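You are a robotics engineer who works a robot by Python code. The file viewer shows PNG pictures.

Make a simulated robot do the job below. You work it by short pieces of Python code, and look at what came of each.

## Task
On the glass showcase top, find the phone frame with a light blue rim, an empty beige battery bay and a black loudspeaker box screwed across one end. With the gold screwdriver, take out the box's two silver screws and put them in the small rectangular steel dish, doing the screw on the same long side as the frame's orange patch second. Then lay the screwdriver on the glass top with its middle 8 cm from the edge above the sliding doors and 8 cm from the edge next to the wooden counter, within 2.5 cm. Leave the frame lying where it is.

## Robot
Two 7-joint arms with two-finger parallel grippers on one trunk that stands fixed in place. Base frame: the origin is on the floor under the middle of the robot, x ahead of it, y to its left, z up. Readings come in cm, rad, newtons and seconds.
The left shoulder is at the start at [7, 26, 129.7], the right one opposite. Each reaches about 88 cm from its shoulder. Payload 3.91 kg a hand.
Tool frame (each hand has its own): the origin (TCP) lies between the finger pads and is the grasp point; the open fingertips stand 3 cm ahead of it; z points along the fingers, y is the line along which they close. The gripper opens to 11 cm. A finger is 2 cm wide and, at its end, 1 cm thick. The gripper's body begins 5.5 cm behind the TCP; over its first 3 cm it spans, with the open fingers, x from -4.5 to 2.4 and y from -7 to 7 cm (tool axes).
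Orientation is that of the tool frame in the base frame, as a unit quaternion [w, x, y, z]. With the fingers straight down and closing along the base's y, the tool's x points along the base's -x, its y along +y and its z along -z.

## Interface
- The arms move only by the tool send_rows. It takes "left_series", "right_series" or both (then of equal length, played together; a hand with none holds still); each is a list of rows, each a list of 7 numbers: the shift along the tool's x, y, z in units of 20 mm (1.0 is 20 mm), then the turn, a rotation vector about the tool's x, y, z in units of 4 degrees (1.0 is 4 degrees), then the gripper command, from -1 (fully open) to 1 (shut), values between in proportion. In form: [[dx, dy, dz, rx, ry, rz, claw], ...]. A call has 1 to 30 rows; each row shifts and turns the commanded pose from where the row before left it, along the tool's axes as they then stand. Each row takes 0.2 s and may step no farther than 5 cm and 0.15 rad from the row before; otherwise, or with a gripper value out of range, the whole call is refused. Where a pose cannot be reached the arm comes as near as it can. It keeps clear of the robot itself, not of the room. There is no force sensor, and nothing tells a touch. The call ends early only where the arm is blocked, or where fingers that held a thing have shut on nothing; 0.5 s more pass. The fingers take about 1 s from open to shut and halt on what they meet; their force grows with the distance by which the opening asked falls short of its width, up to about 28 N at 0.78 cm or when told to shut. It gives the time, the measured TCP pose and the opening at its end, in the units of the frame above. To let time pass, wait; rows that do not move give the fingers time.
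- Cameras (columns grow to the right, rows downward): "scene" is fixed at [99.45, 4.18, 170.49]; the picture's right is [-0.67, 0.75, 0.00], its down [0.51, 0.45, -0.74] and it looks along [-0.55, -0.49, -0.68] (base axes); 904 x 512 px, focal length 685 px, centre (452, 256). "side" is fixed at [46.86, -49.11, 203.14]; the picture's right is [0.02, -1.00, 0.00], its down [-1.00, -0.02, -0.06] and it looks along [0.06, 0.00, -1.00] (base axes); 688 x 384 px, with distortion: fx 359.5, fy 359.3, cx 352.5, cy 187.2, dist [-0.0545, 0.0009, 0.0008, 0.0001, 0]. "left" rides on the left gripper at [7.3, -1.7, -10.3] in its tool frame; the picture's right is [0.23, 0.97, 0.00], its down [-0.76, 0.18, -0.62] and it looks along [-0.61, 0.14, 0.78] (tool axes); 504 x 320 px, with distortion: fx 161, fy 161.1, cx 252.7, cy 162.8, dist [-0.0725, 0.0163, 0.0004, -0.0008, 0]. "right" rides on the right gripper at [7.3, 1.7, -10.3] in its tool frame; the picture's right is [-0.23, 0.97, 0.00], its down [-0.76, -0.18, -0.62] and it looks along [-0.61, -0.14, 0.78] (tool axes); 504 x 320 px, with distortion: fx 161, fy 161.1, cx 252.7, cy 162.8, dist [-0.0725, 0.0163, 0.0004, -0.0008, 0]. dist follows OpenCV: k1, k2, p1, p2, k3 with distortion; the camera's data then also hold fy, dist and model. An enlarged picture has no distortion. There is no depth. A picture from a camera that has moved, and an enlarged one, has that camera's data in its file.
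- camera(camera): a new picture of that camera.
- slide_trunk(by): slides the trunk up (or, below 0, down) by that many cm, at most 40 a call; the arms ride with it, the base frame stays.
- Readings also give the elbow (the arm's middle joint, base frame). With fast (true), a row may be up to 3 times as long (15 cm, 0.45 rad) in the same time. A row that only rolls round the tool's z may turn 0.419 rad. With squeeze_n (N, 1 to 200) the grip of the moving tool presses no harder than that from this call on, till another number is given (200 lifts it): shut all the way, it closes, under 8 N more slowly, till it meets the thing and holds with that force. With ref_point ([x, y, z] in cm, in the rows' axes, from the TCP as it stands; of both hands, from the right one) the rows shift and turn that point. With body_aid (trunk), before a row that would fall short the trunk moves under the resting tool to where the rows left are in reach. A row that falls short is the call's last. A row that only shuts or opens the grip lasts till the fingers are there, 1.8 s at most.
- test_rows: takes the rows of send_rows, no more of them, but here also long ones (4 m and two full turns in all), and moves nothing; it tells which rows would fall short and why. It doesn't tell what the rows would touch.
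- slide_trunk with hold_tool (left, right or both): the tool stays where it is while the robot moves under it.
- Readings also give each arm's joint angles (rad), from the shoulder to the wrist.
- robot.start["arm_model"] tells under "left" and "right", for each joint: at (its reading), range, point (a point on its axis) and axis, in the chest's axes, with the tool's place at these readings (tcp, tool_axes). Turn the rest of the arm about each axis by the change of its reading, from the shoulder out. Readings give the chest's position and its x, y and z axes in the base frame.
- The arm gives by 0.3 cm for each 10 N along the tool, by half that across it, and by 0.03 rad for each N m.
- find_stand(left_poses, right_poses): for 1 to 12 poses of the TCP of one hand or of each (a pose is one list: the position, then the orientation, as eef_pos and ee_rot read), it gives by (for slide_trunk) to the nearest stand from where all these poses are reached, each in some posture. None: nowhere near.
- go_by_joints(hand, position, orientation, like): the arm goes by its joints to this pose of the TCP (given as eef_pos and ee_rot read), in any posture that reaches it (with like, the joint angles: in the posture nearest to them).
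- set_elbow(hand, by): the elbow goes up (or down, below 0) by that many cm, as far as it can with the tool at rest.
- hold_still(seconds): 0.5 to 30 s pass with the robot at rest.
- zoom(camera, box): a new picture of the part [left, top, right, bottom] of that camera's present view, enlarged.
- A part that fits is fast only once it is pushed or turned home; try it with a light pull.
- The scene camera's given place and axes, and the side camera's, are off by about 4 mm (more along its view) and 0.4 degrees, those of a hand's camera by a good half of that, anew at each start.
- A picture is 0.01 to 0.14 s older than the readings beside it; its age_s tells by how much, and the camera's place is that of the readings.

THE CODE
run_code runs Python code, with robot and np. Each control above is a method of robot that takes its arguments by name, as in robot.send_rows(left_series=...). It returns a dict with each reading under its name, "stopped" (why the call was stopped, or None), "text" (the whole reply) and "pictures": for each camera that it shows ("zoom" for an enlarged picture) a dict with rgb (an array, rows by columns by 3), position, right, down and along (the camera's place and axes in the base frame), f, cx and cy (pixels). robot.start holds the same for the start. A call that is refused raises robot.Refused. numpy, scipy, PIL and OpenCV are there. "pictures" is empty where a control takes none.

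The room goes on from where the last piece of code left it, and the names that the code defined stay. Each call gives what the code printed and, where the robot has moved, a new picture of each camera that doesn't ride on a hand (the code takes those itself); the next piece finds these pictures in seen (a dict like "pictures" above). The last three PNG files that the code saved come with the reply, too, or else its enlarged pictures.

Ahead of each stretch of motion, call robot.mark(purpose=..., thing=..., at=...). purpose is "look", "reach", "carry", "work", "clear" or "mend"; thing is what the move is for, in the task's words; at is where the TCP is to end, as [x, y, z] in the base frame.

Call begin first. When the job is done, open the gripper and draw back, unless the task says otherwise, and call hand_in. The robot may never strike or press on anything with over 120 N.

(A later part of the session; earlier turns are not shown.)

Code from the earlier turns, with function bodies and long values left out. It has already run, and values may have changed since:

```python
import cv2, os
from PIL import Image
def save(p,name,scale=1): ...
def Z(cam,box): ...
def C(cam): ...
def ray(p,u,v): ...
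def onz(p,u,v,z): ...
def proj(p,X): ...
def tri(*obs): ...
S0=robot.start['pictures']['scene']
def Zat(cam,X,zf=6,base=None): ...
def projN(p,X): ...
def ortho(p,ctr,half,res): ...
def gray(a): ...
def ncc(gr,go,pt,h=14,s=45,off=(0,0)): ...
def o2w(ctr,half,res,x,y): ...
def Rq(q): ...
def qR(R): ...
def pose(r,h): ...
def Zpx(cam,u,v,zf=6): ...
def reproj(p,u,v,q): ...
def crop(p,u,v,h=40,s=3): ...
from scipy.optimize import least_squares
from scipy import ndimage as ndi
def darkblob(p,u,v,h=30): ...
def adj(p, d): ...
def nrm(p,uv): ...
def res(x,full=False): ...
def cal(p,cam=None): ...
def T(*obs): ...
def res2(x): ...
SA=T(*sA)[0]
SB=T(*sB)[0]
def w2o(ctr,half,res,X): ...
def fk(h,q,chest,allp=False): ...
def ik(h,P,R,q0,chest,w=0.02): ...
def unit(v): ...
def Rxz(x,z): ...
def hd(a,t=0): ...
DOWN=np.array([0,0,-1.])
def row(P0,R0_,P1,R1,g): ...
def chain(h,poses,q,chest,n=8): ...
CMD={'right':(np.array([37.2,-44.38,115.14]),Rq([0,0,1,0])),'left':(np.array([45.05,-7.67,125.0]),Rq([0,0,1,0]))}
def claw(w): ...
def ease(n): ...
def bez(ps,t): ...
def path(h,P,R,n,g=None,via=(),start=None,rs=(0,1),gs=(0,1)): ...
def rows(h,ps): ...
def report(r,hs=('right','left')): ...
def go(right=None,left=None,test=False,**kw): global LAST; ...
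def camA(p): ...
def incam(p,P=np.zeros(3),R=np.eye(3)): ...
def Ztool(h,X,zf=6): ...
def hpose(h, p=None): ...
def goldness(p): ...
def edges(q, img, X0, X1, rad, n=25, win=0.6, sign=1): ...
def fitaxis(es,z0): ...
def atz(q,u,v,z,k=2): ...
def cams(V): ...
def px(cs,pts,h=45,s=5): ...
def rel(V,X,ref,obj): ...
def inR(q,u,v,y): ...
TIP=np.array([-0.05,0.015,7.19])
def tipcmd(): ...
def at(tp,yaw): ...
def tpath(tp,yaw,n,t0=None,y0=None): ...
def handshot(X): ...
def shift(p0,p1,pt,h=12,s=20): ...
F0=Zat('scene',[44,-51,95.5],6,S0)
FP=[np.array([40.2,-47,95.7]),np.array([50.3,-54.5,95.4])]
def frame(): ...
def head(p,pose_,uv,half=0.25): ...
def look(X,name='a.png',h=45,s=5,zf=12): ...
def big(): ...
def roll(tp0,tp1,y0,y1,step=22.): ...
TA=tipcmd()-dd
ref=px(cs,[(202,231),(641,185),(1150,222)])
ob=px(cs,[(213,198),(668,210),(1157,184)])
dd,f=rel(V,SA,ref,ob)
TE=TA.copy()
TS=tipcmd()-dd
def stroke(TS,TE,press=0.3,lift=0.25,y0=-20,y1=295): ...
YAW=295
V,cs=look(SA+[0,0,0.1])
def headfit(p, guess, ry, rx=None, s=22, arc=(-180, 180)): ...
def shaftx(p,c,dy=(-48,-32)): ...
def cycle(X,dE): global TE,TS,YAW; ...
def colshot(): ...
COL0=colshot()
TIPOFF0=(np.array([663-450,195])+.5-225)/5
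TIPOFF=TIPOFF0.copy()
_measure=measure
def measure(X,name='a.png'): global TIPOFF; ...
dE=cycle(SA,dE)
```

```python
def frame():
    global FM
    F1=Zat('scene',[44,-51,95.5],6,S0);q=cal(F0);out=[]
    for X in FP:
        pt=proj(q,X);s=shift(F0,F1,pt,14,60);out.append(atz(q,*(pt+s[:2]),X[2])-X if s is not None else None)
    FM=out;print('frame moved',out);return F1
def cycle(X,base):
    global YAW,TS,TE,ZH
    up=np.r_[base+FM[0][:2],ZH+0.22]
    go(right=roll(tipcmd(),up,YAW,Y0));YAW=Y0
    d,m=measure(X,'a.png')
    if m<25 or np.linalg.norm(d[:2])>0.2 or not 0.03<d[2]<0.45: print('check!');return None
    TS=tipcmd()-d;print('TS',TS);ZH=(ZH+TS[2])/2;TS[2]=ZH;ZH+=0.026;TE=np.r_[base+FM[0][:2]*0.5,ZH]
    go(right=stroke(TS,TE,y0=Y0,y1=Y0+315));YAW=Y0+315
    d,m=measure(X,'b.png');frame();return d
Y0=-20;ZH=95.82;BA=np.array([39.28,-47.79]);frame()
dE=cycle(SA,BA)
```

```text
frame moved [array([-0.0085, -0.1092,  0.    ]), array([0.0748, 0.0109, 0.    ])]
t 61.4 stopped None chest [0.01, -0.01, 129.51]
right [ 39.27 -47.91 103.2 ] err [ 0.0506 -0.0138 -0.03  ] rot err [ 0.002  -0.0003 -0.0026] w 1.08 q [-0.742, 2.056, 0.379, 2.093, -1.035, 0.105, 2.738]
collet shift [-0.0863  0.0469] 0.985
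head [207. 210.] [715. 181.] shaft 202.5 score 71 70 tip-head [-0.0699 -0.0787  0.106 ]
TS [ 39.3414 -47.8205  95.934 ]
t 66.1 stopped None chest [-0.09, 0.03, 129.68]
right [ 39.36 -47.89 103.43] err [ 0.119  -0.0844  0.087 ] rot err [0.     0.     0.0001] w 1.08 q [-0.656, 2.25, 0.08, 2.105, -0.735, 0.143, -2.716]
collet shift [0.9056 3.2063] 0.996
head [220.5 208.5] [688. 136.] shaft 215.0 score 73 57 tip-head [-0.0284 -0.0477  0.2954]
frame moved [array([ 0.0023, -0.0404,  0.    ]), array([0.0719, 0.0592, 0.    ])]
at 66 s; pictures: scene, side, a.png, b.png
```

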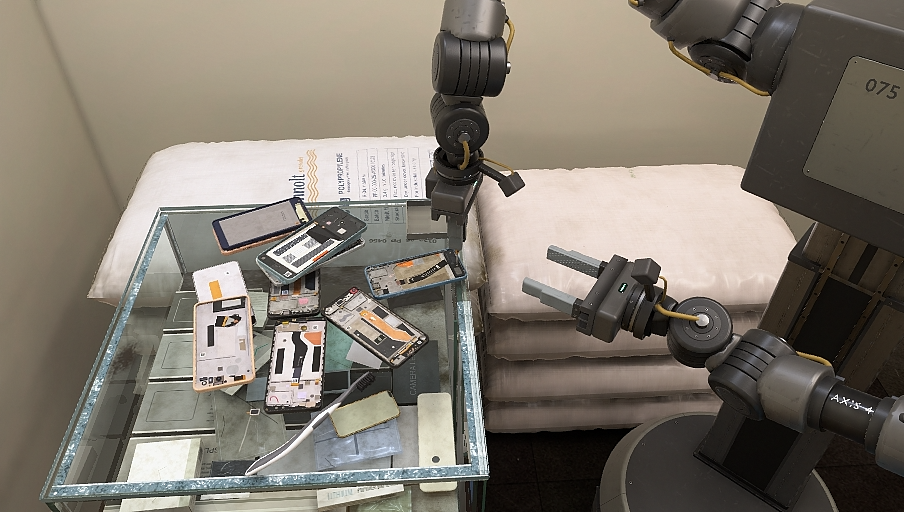

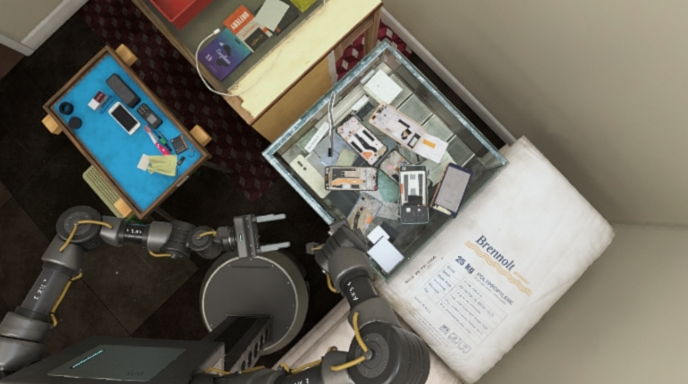

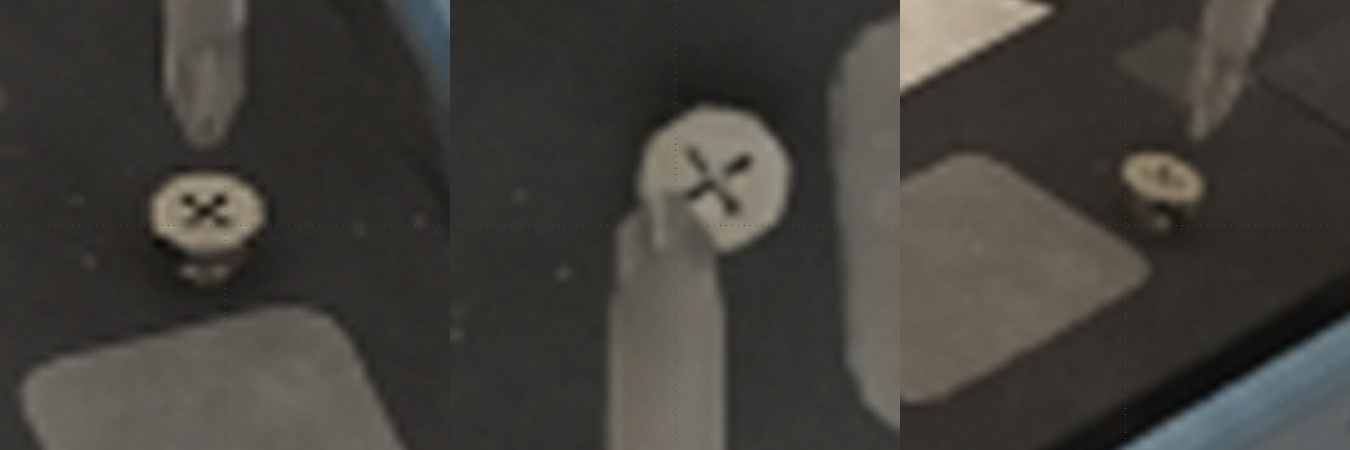

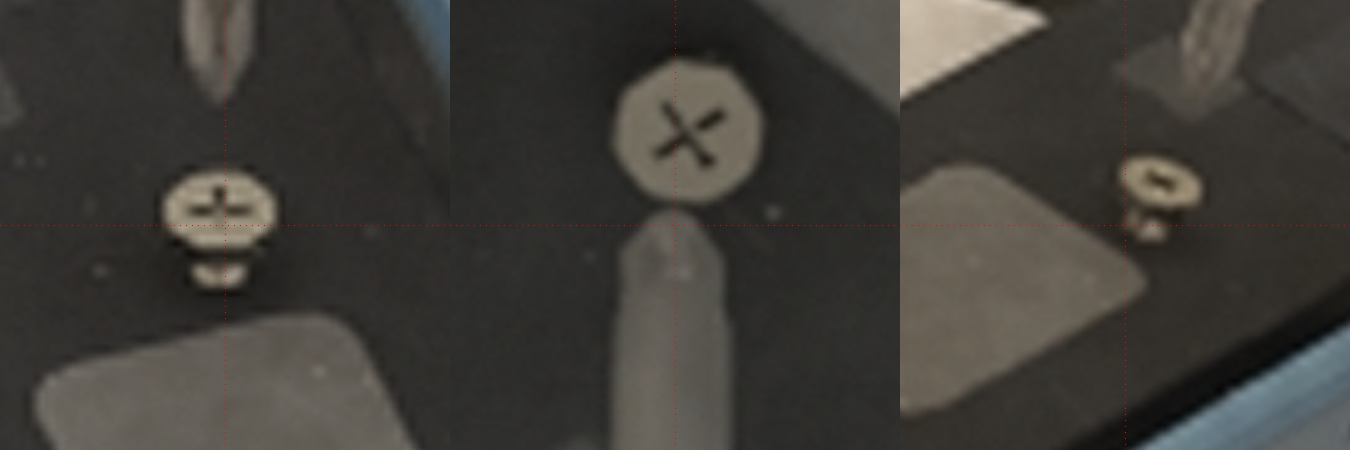

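```python
dE=cycle(SA,BA)
```

```text
t 69.7 stopped None chest [0.06, -0.09, 129.72]
right [ 39.14 -47.83 103.43] err [-0.0902 -0.0027  0.117 ] rot err [-0.0036  0.0027 -0.0029] w 1.08 q [-0.742, 2.061, 0.38, 2.096, -1.04, 0.106, 2.745]
collet shift [0.6298 2.3908] 0.981
head [220.5 208.5] [742.5 174. ] shaft 220.0 score 72 72 tip-head [-0.113  -0.1043  0.2639]
TS [ 39.3953 -47.726   95.8591]
t 74.3 stopped None chest [0.04, -0.1, 129.71]
right [ 39.23 -47.74 103.31] err [-0.0164  0.0312 -0.037 ] rot err [ 0.0011  0.0017 -0.0016] w 1.08 q [-0.66, 2.262, 0.068, 2.103, -0.716, 0.147, -2.71]
collet shift [1.3705 5.9555] 0.993
head [217.  212.5] [693.  146.5] shaft 185.5 score 71 59 tip-head [-0.0157 -0.1265  0.1507]
frame moved [array([ 0.0248, -0.0432,  0.    ]), array([0.0979, 0.0605, 0.    ])]
at 74 s; pictures: scene, side, a.png, b.png
```

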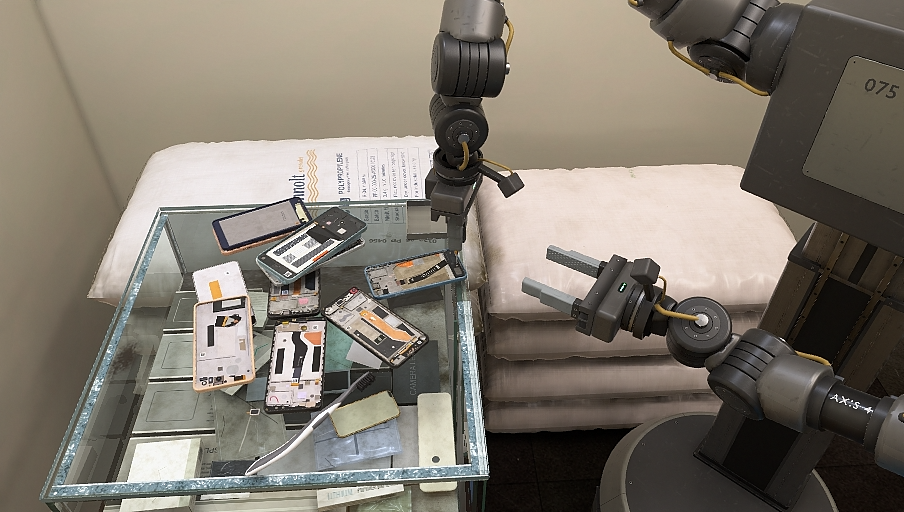

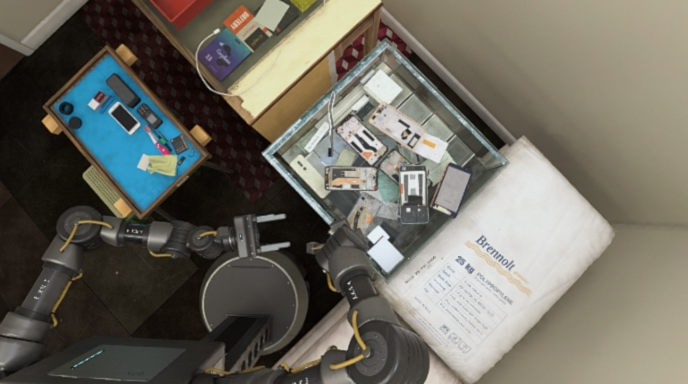

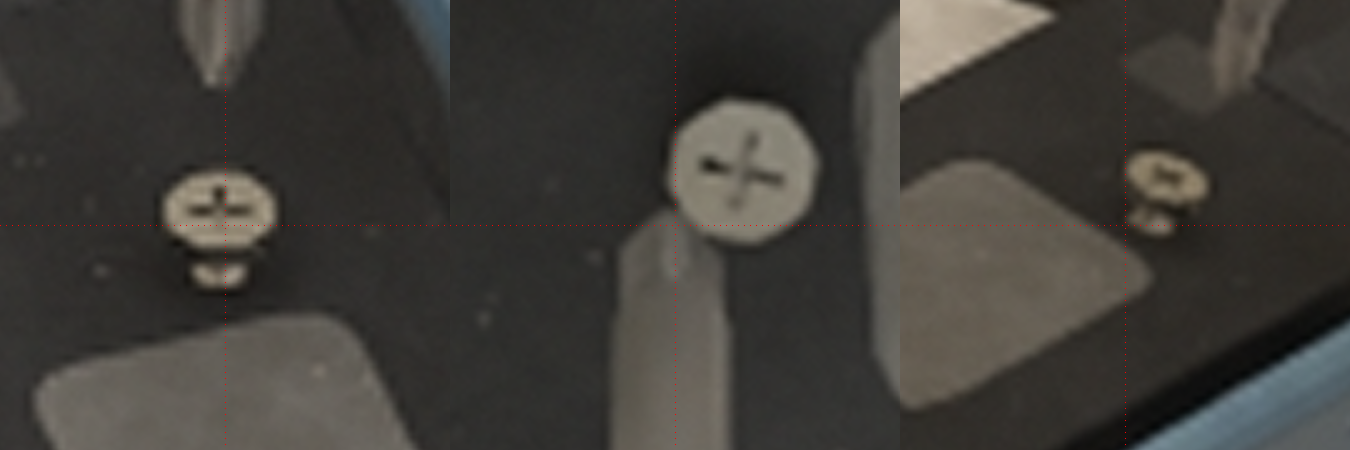

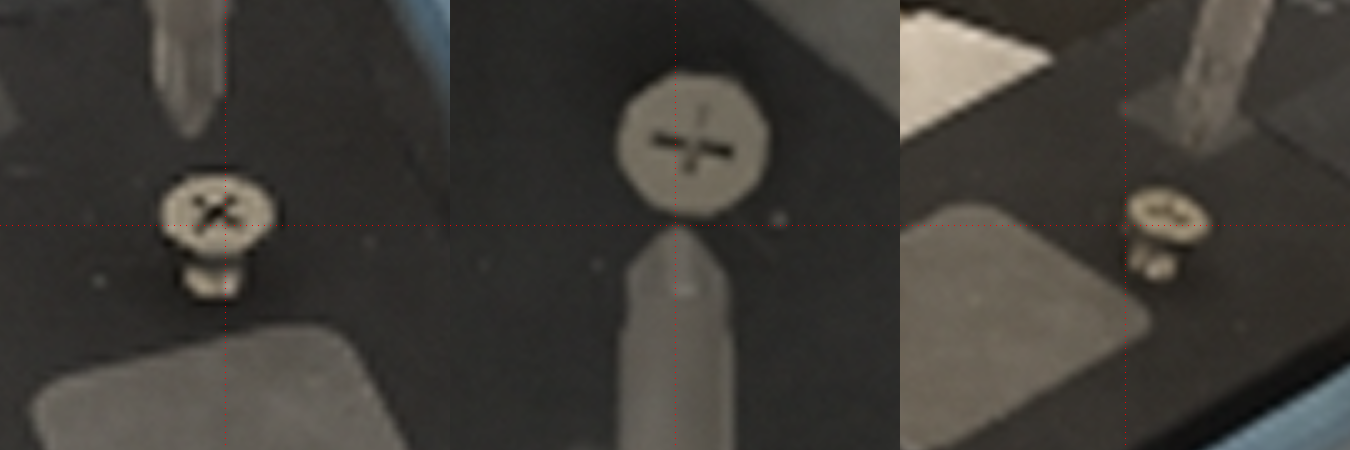

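```python
TIPK=TIP.copy()
def tipcmd(): P,R=CMD['right'];return P+R@TIPK
def at(tp,yaw): R=Rxz(-hd(yaw),DOWN);return (np.array(tp)-R@TIPK,R,1.)
PT=incam(Ztool('right',TIP,12))
def uptip():
    global TIPK
    TIPK=atz(PT,*(proj(PT,TIP)+TIPOFF),7.19);print('TIPK',TIPK)
uptip()
dE=cycle(SA+[0,0,0.1],BA+[0.02,0.02])
```

```text
TIPK [-0.0688  0.0055  7.19  ]
t 77.9 stopped None chest [0.08, -0.08, 129.71]
right [ 39.21 -47.74 103.34] err [-0.0482  0.0549  0.023 ] rot err [ 0.002  -0.0003 -0.0026] w 1.08 q [-0.738, 2.058, 0.377, 2.096, -1.033, 0.105, 2.742]
collet shift [1.2411 5.2421] 0.98
head [216.5 240. ] [677.  168.5] shaft 207.0 score 70 72 tip-head [ 0.015  -0.0228  0.2368]
TS [ 39.3098 -47.7904  95.8902]
t 82.5 stopped None chest [0.04, -0.06, 129.68]
right [ 39.26 -47.69 103.36] err [-0.0183  0.0416 -0.0046] rot err [ 0.0023 -0.0038  0.0001] w 1.08 q [-0.656, 2.264, 0.061, 2.107, -0.709, 0.145, -2.712]
collet shift [1.0006 5.2667] 0.994
head [224.5 245. ] [661.5 144.5] shaft 192.0 score 70 62 tip-head [ 0.0351 -0.0857  0.2041]
frame moved [array([ 0.0284, -0.041 ,  0.    ]), array([0.0976, 0.0597, 0.    ])]
at 83 s; pictures: scene, side, a.png, b.png
```

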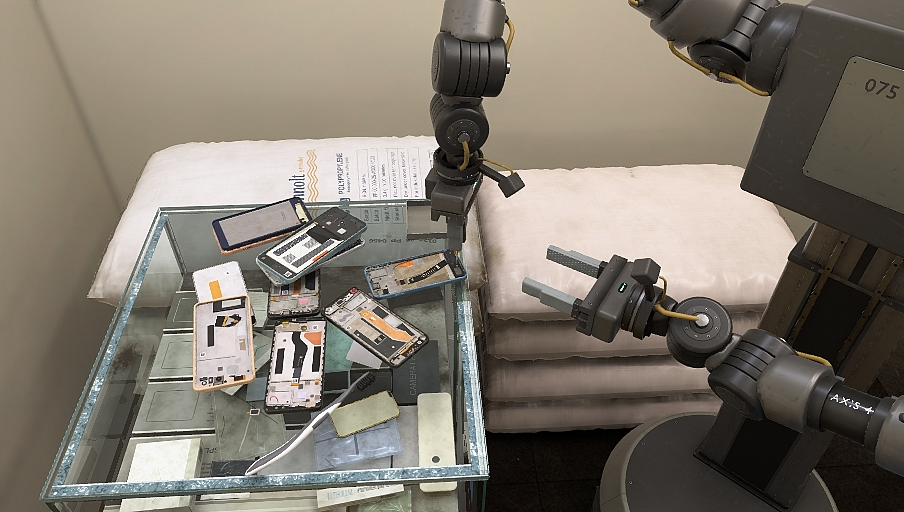

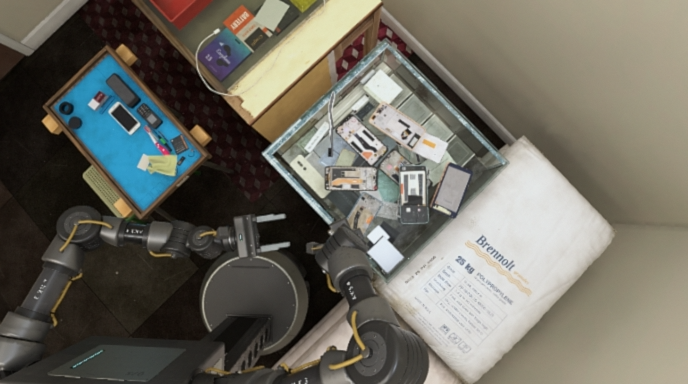

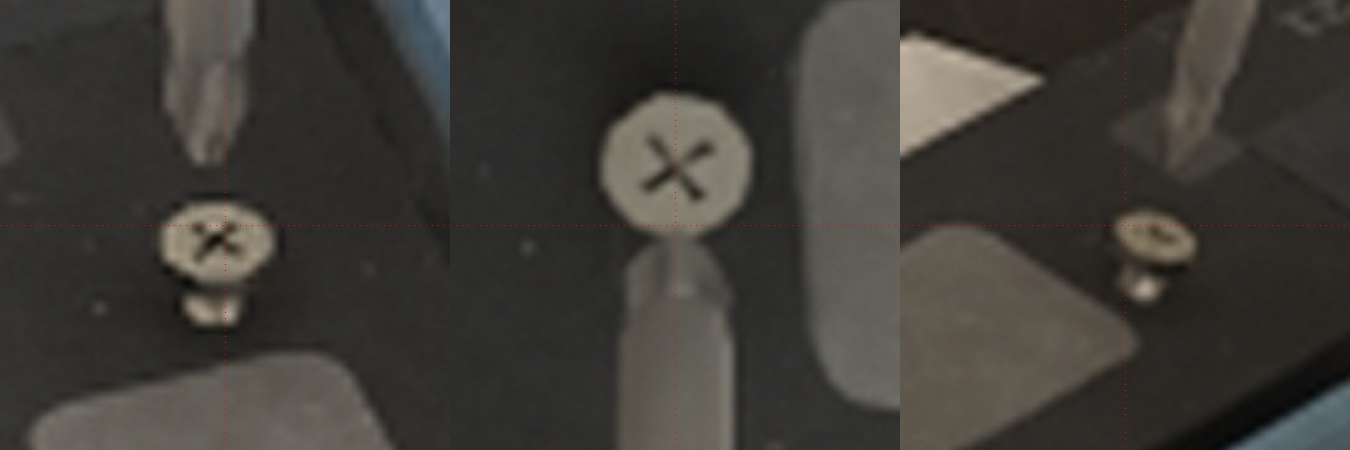

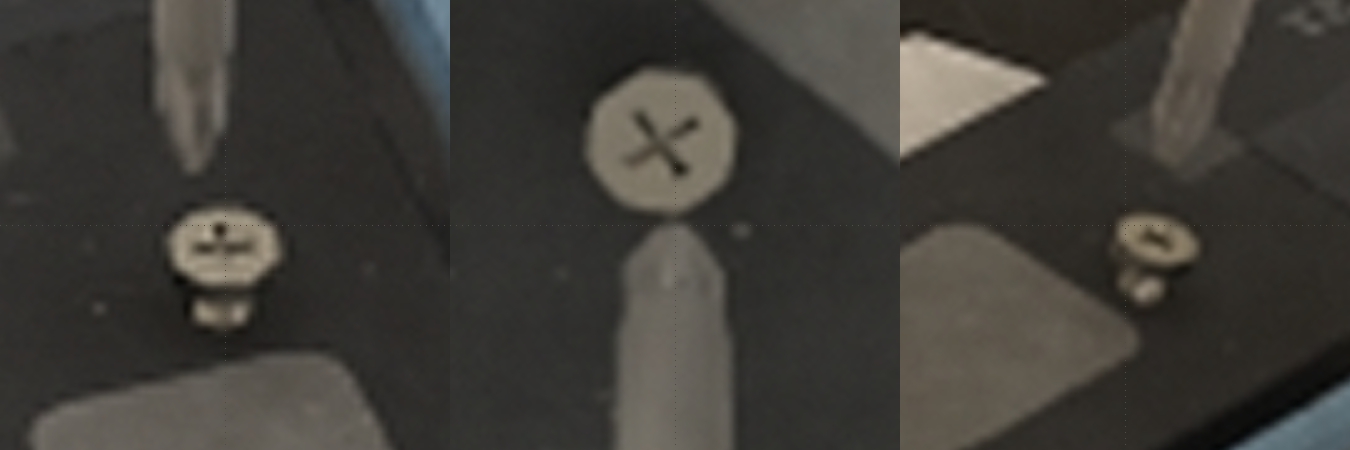

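```python
Lb=dict(C('left'),cam='left');M=(SA+SB)/2
z1=Zat('scene',M,16,cal(S0));z2=Zat('left',M,14,cal(Lb));z3=Ztool('right',[0.5,-0.8,7.4],5)
save(z1,'a.png');save(z2,'b.png',2);save(z3,'c.png',2)
```

```text
at 83 s; pictures: a.png, b.png, c.png
```

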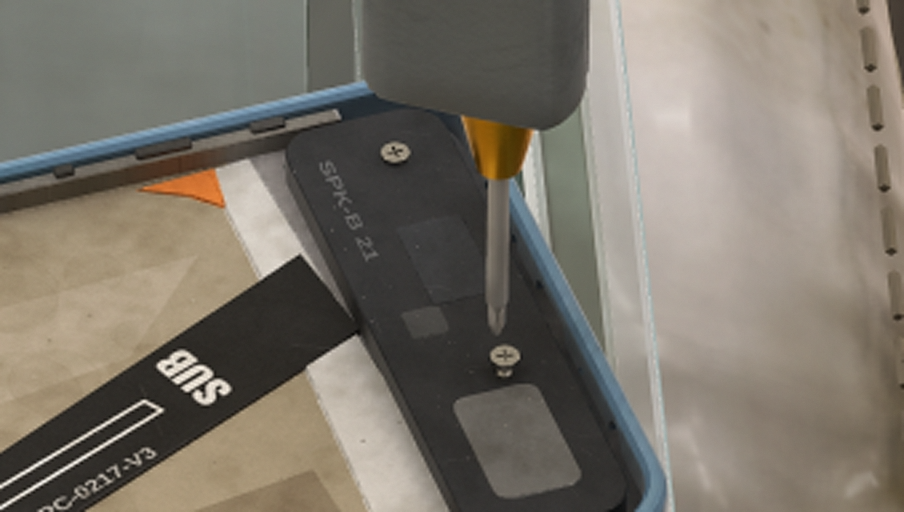

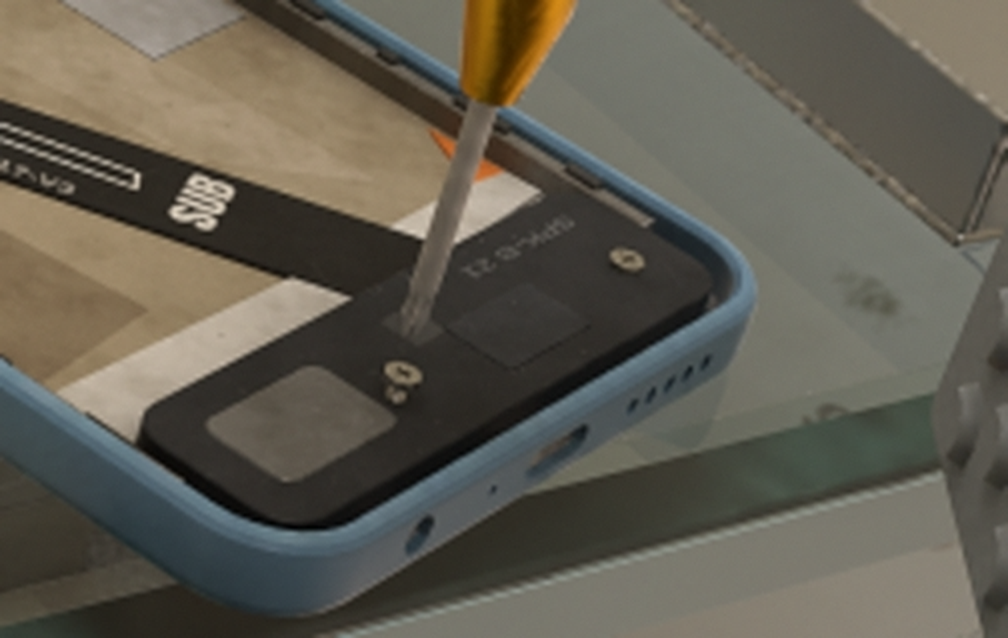

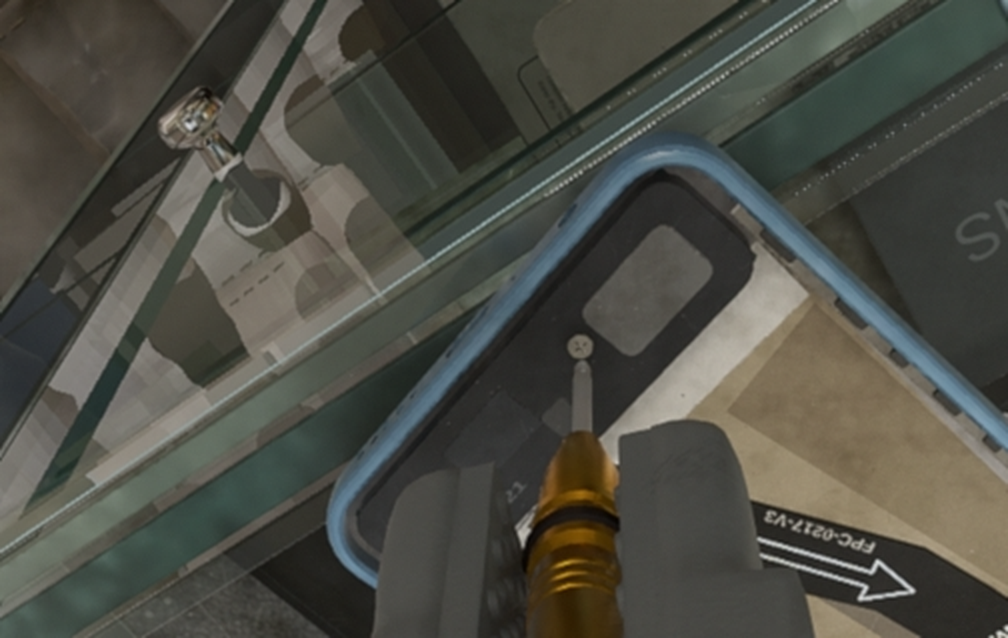

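```python
fa=hd(-29.5);fb=hd(60.5)
def orthoF(q,ctr,w=9,h=4,res=0.008):
    gu=(np.arange(int(w/res))-w/res/2)*res;gv=(np.arange(int(h/res))-h/res/2)*res
    X=ctr-gu[None,:,None]*fb-gv[:,None,None]*fa;uv=projN(q,X).astype(np.float32)
    return cv2.remap(q['rgb'],uv[...,0]-.5,uv[...,1]-.5,cv2.INTER_CUBIC)
q1,q2,q3=cal(z1),incam(z2,*hpose('left',z2)),incam(z3,*CMD['right'])
def align(q,uv,X):
    q=dict(q);o,d=ray(q,*uv);q['position']=X-d*np.linalg.norm(X-o);return q
Bw=atz(q1,395,153,95.733);q2=align(q2,(626/2,260/2),Bw)
sq=tri((q1,426,322),(q2,413/2,326/2));gr=tri((q1,517,440),(q2,300/2,423/2));Aw=tri((q1,505.5,356),(q2,403/2,374/2));print(Bw,sq,gr,Aw)
q3=align(q3,(648/2,290/2),gr[0]);print(tri((q1,505.5,356),(q2,403/2,374/2),(q3,580.5/2,346.5/2)))
ctr=np.r_[(Bw[:2]+Aw[0][:2])/2,gr[0][2]]+fb*0.9
ims=[orthoF(q,ctr,9,3.2) for q in (q1,q2,q3)];save(np.clip(np.vstack(ims)*1.5,0,255).astype(np.uint8),'a.png')
for q in (q1,q2,q3):
    d=ctr-q['position'];print('shift per cm height: along a',d@fa/-d[2],'along b',d@fb/-d[2])
```

```text
[ 37.7919 -50.6392  95.733 ] (array([ 39.3965, -48.7888,  95.6783]), [0.003, 0.003]) (array([ 40.0735, -46.9867,  95.6825]), [0.004, 0.004]) (array([ 39.4063, -47.7279,  95.8915]), [0.004, 0.004])
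(array([ 39.404 , -47.7458,  95.8841]), [0.014, 0.001, 0.015])
shift per cm height: along a -0.3521368762689569 along b -1.0024837853769615
shift per cm height: along a 0.6994075212359185 along b -1.4311564324754613
shift per cm height: along a 0.27907624543762755 along b -0.36570773037690296
at 83 s; pictures: a.png
```

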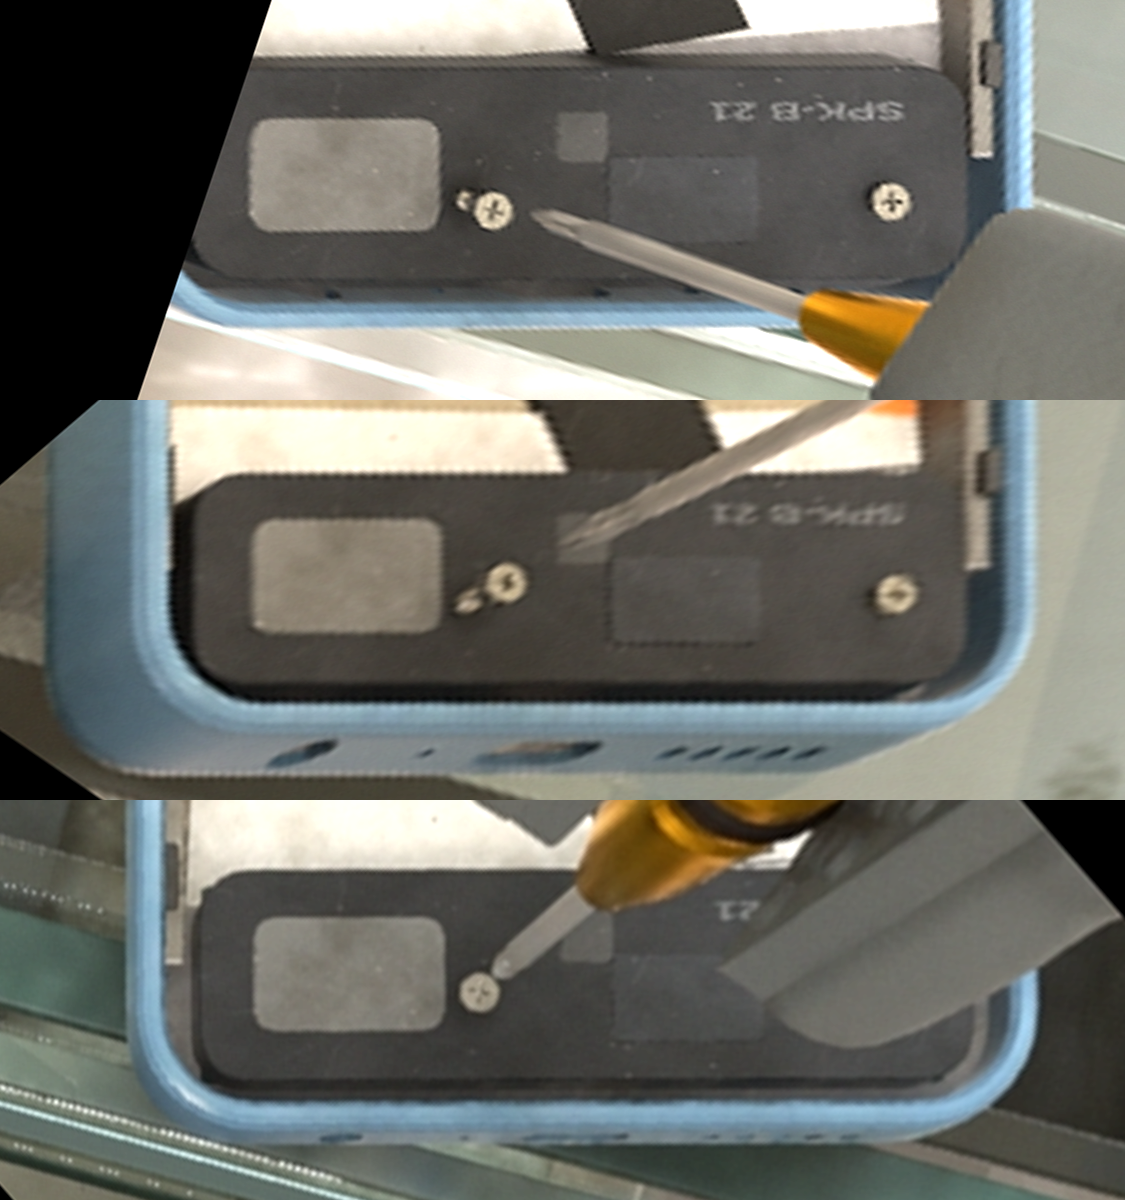

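```python
BB=np.array([37.706,-50.70])-FM[0][:2];ZH=95.74;Y0=-25
up=np.r_[BB+FM[0][:2],ZH+0.25];t0=tipcmd()
robot.mark(purpose='work',thing='second silver screw, by the orange patch',at=list(map(float,at(up,Y0)[0])))
n=16;w=np.ones(n);w[0]=w[-1]=.5;tt=np.cumsum(w)/w.sum()
ps=[at(bez([t0,t0+[0,0,.6],up+[0,0,.7],up],s),YAW+(Y0-YAW)*s) for s in tt]
go(right=ps);YAW=Y0
d,m=measure(Bw)
```

```text
Traceback (most recent call last):
  File "code50", line 7, in <module>
    go(right=ps);YAW=Y0
    ~~^^^^^^^^^^
  File "code15", line 29, in go
    r=robot.send_rows(**a,**kw)
Refused: row 4 steps farther than a row can; nothing moved
at 83 s; pictures: scene, side
```

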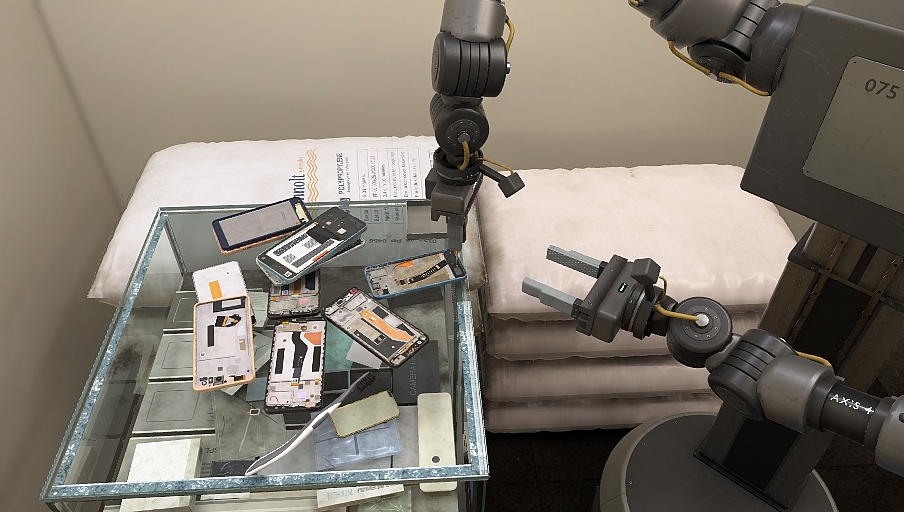

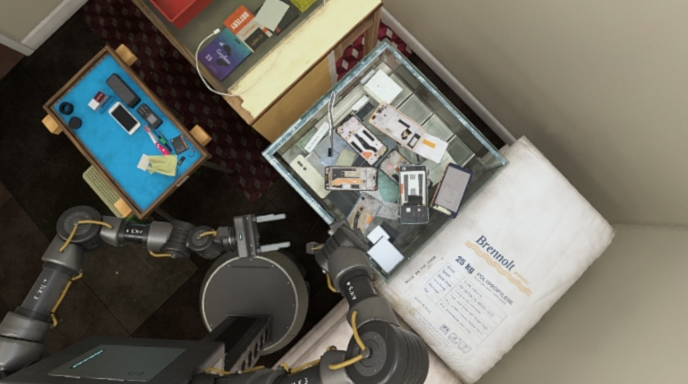

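```python
n=20;w=np.ones(n);w[0]=w[-1]=.6;tt=np.cumsum(w)/w.sum()
ps=[at(t0+(up-t0)*s+[0,0,0.2*np.sin(np.pi*s)],YAW+(Y0-YAW)*s) for s in tt]
print(max(np.linalg.norm(r_[:3])*2 for r_ in rows('right',ps)))
go(right=ps);YAW=Y0
d,m=measure(Bw)
```

```text
0.1931583324807577
t 87.0 stopped None chest [0.07, -0.09, 129.68]
right [ 37.68 -50.96 103.31] err [ 0.0387 -0.2841  0.13  ] rot err [-0.0024 -0.0015 -0.0051] w 1.08 q [-0.646, 1.988, 0.286, 2.072, -1.068, 0.103, 2.731]
collet shift [2.1032 5.1242] 0.976
head [228.5 247.5] [710. 132.] shaft 173.5 score 72 68 tip-head [ 0.0691 -0.1375  0.149 ]
at 87 s; pictures: scene, side, a.png
```

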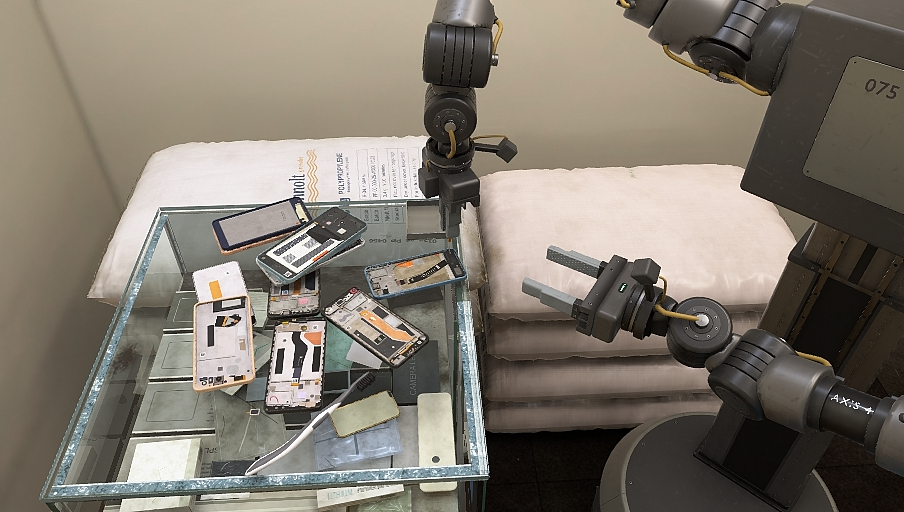

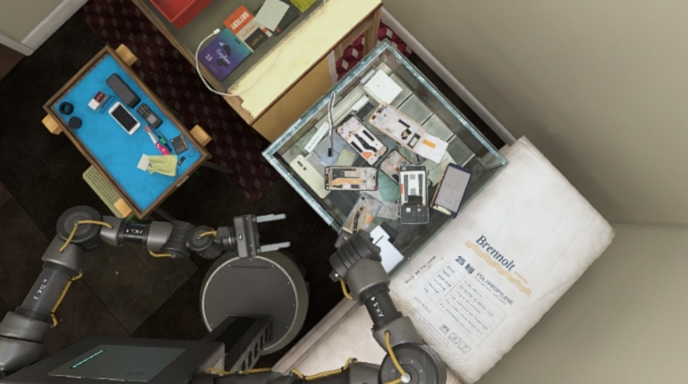

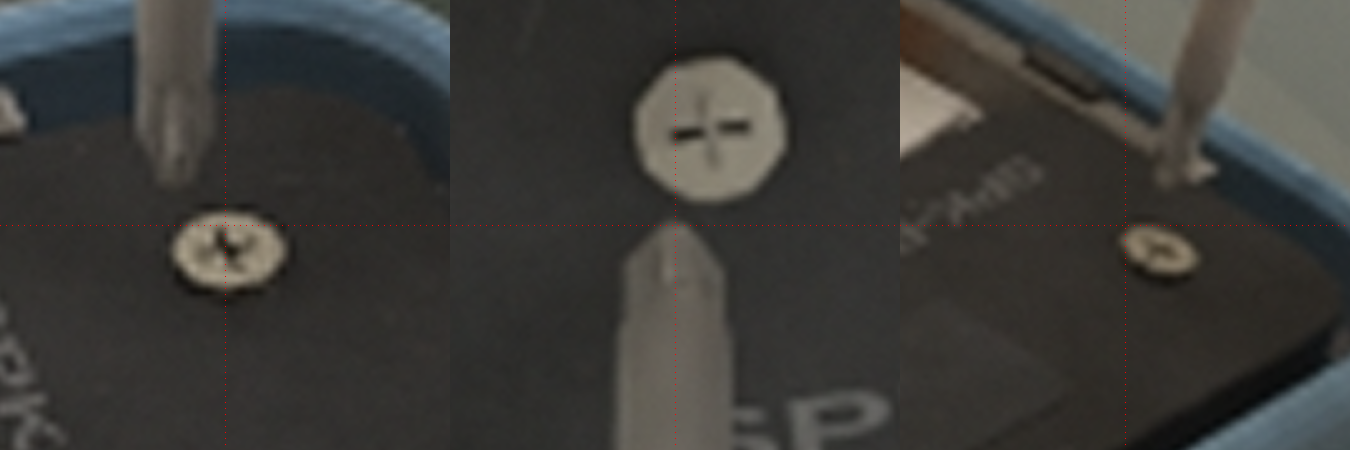

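```python
TS=tipcmd()-d;print(TS);ZH=(ZH+TS[2])/2;TS[2]=ZH
o=np.array([-0.01,-0.02,0]);a=TS+o+[0,0,0.14];b=TS+o-[0,0,0.35]
go(right=[at(a,Y0),at(a-[0,0,.08],Y0),at((a+b)/2-[0,0,.04],Y0),at(b,Y0)])
d,m=measure(Bw,'a.png')
if np.linalg.norm(d[:2])<0.08:
    go(right=roll(b,b,Y0,Y0+30));YAW=Y0+30
    d,m=measure(Bw,'b.png');frame()
```

```text
[ 37.6369 -50.5625  95.841 ]
t 88.0 stopped None chest [0.0, 0.07, 129.56]
right [ 37.55 -50.69 102.83] err [-0.0122 -0.1316  0.1995] rot err [-0.0048 -0.003  -0.0032] w 1.08 q [-0.653, 1.986, 0.286, 2.077, -1.063, 0.091, 2.735]
collet shift [2.1853 5.1813] 0.977
head [232. 251.] [710.  241.5] shaft 223.5 score 63 58 tip-head [-0.0295 -0.0571 -0.0804]
t 89.1 stopped None chest [-0.01, 0.06, 129.52]
right [ 37.54 -50.69 102.83] err [-0.0188 -0.096   0.1995] rot err [-0.0038 -0.0042 -0.0012] w 1.09 q [-0.644, 1.993, 0.269, 2.077, -1.049, 0.098, 2.208]
collet shift [1.1954 8.1646] 0.974
head [232.5 251.5] [677.5 270. ] shaft 233.5 score 65 61 tip-head [-0.0154 -0.0101 -0.0639]
frame moved [array([0.0446, 0.002 , 0.    ]), array([0.0934, 0.0649, 0.    ])]
at 89 s; pictures: scene, side, a.png, b.png
```

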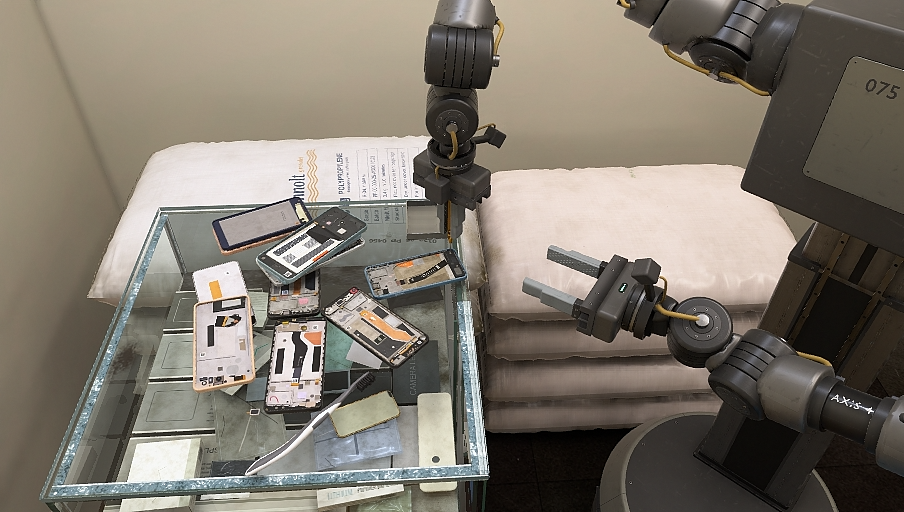

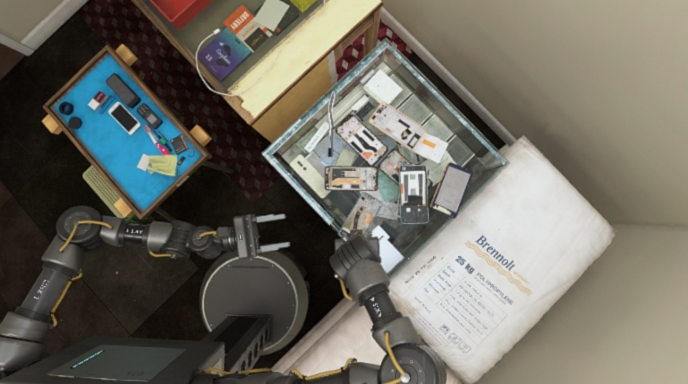

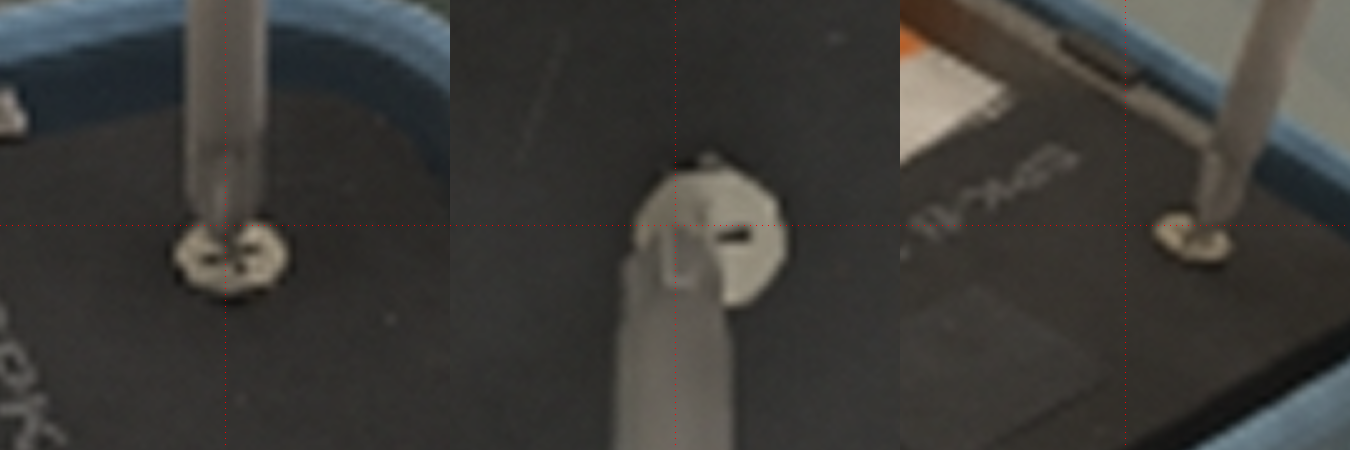

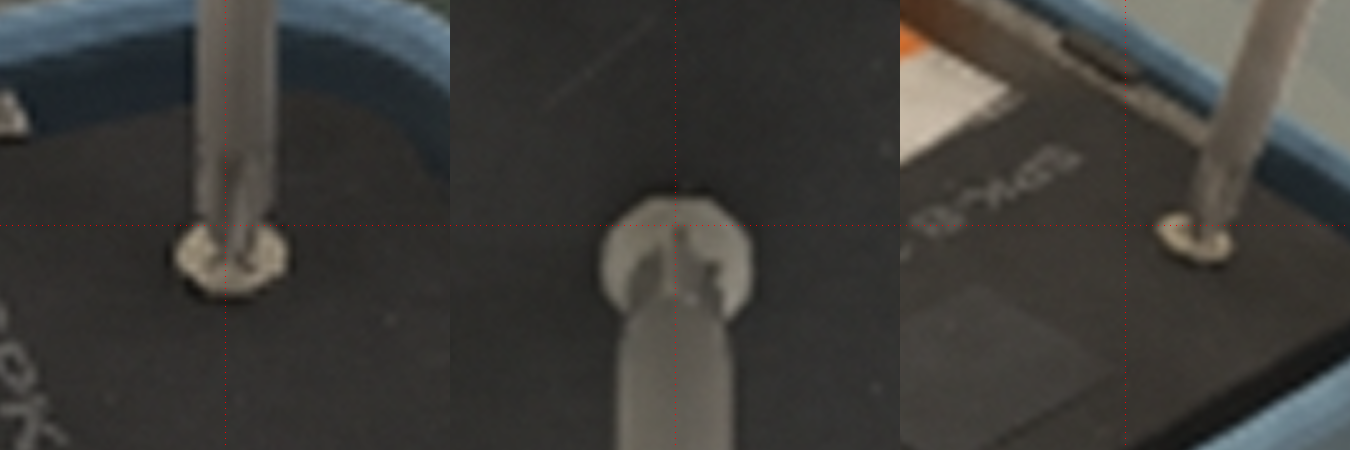

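```python
uptip();b=tipcmd();print(b)
e=b+[0.0,-0.04,0.03]
go(right=roll(b,e,YAW,Y0+315,21)+tpath(np.r_[e[:2],ZH+0.25],Y0+315,2,e,Y0+315));YAW=Y0+315
d,m=measure(Bw,'b.png');frame();print(tipcmd()-d)
```

```text
TIPK [-0.098  -0.0038  7.19  ]
[ 37.6568 -50.5892  95.4405]
t 92.8 stopped None chest [0.04, 0.05, 129.58]
right [ 37.66 -50.75 103.24] err [ 0.0332 -0.2142  0.0095] rot err [-0.0016  0.0011  0.0008] w 1.08 q [-0.585, 2.204, -0.028, 2.089, -0.726, 0.148, -2.717]
collet shift [2.1739 6.729 ] 0.983
head [229. 226.] [687.5 191. ] shaft 224.0 score 76 66 tip-head [-0.016  -0.0327  0.1642]
frame moved [array([-0.0403, -0.0682,  0.    ]), array([0.0729, 0.0852, 0.    ])]
[ 37.6728 -50.5965  95.8763]
at 93 s; pictures: scene, side, b.png
```

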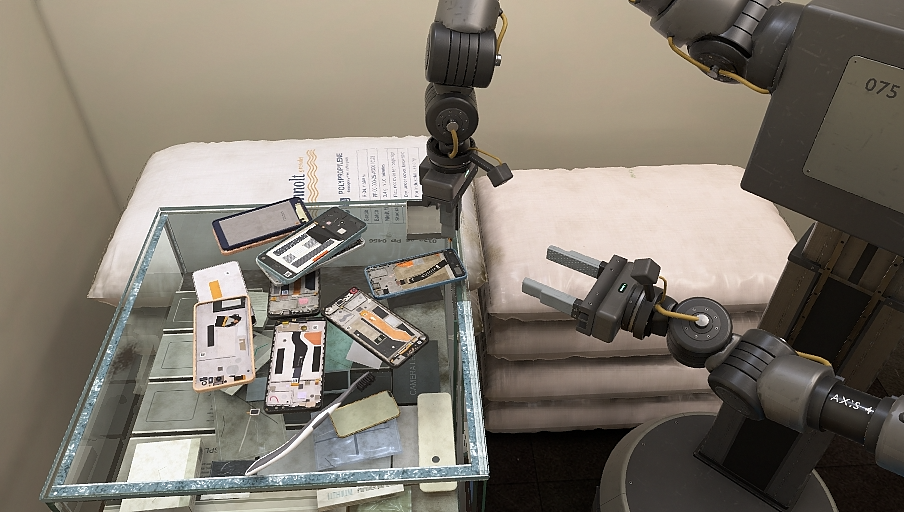

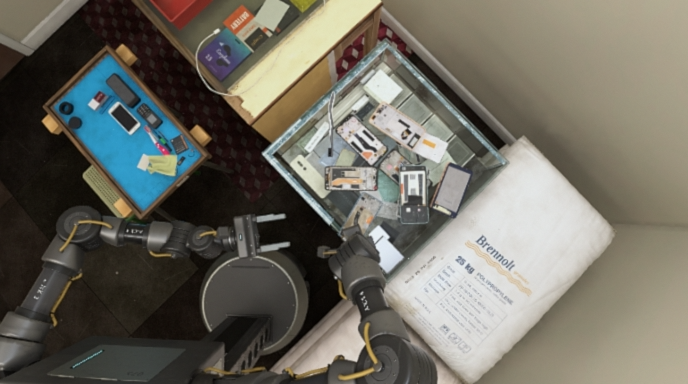

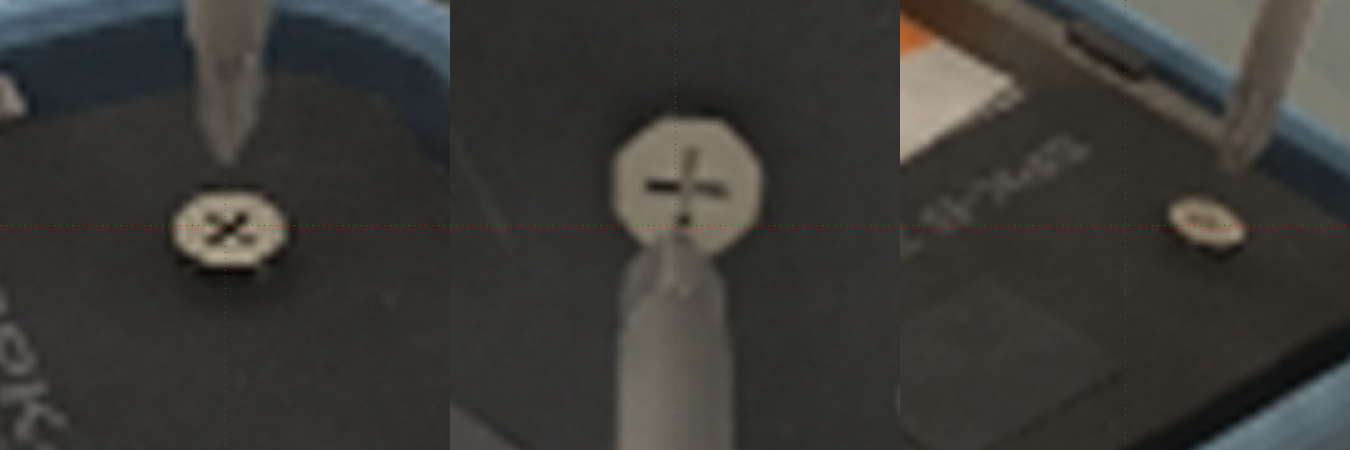

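```python
import shutil
ZH=95.83;BB=np.array([37.67,-50.55])
uptip();dE=cycle(Bw,BB)
if dE is not None:
    im=np.vstack([np.array(Image.open(n)) for n in ('a.png','b.png')]);save(im,'c.png')
    uptip();dE=cycle(Bw,BB)
```

```text
TIPK [-0.0816  0.0133  7.19  ]
t 96.5 stopped None chest [0.04, 0.01, 129.57]
right [ 37.64 -50.79 103.24] err [ 0.0899 -0.1943  0.    ] rot err [-0.0024 -0.0015 -0.0012] w 1.08 q [-0.648, 1.981, 0.295, 2.077, -1.077, 0.099, 2.733]
collet shift [2.3387 6.155 ] 0.977
head [229. 226.] [682.5 184.5] shaft 213.5 score 75 61 tip-head [ 0.0279 -0.0314  0.1529]
TS [ 37.6018 -50.5868  95.8971]
t 101.2 stopped None chest [0.02, 0.04, 129.57]
right [ 37.63 -50.73 103.28] err [ 0.0205 -0.2181 -0.0496] rot err [ 0.0044 -0.0007  0.0008] w 1.08 q [-0.579, 2.204, -0.033, 2.093, -0.721, 0.147, -2.719]
collet shift [2.0971 6.0043] 0.984
head [242.  229.5] [683. 185.] shaft 234.0 score 73 65 tip-head [-0.0077 -0.0361  0.1616]
frame moved [array([-0.009, -0.004,  0.   ]), array([0.0755, 0.1132, 0.    ])]
TIPK [-0.0717  0.0146  7.19  ]
t 104.8 stopped None chest [0.05, 0.02, 129.57]
right [ 37.45 -50.67 103.17] err [-0.1399 -0.1331 -0.1296] rot err [ 0.0004  0.002  -0.0032] w 1.08 q [-0.632, 1.995, 0.264, 2.077, -1.054, 0.108, 2.733]
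collet shift [2.4561 5.5953] 0.977
head [241.5 229.5] [710.5 197. ] shaft 243.5 score 73 70 tip-head [-0.0504 -0.0382  0.2044]
TS [ 37.7114 -50.5157  95.9052]
t 109.5 stopped None chest [0.03, 0.03, 129.55]
right [ 37.59 -50.58 103.35] err [-0.0373 -0.0904 -0.0134] rot err [-0.0039 -0.0021  0.0036] w 1.08 q [-0.581, 2.217, -0.038, 2.094, -0.712, 0.145, -2.714]
collet shift [2.6356 9.9736] 0.98
head [232.5 234. ] [710. 154.] shaft 213.5 score 73 63 tip-head [-0.0462 -0.1107  0.2783]
frame moved [array([ 0.032 , -0.0111,  0.    ]), array([0.1259, 0.138 , 0.    ])]
at 109 s; pictures: scene, side, c.png, a.png, b.png
```

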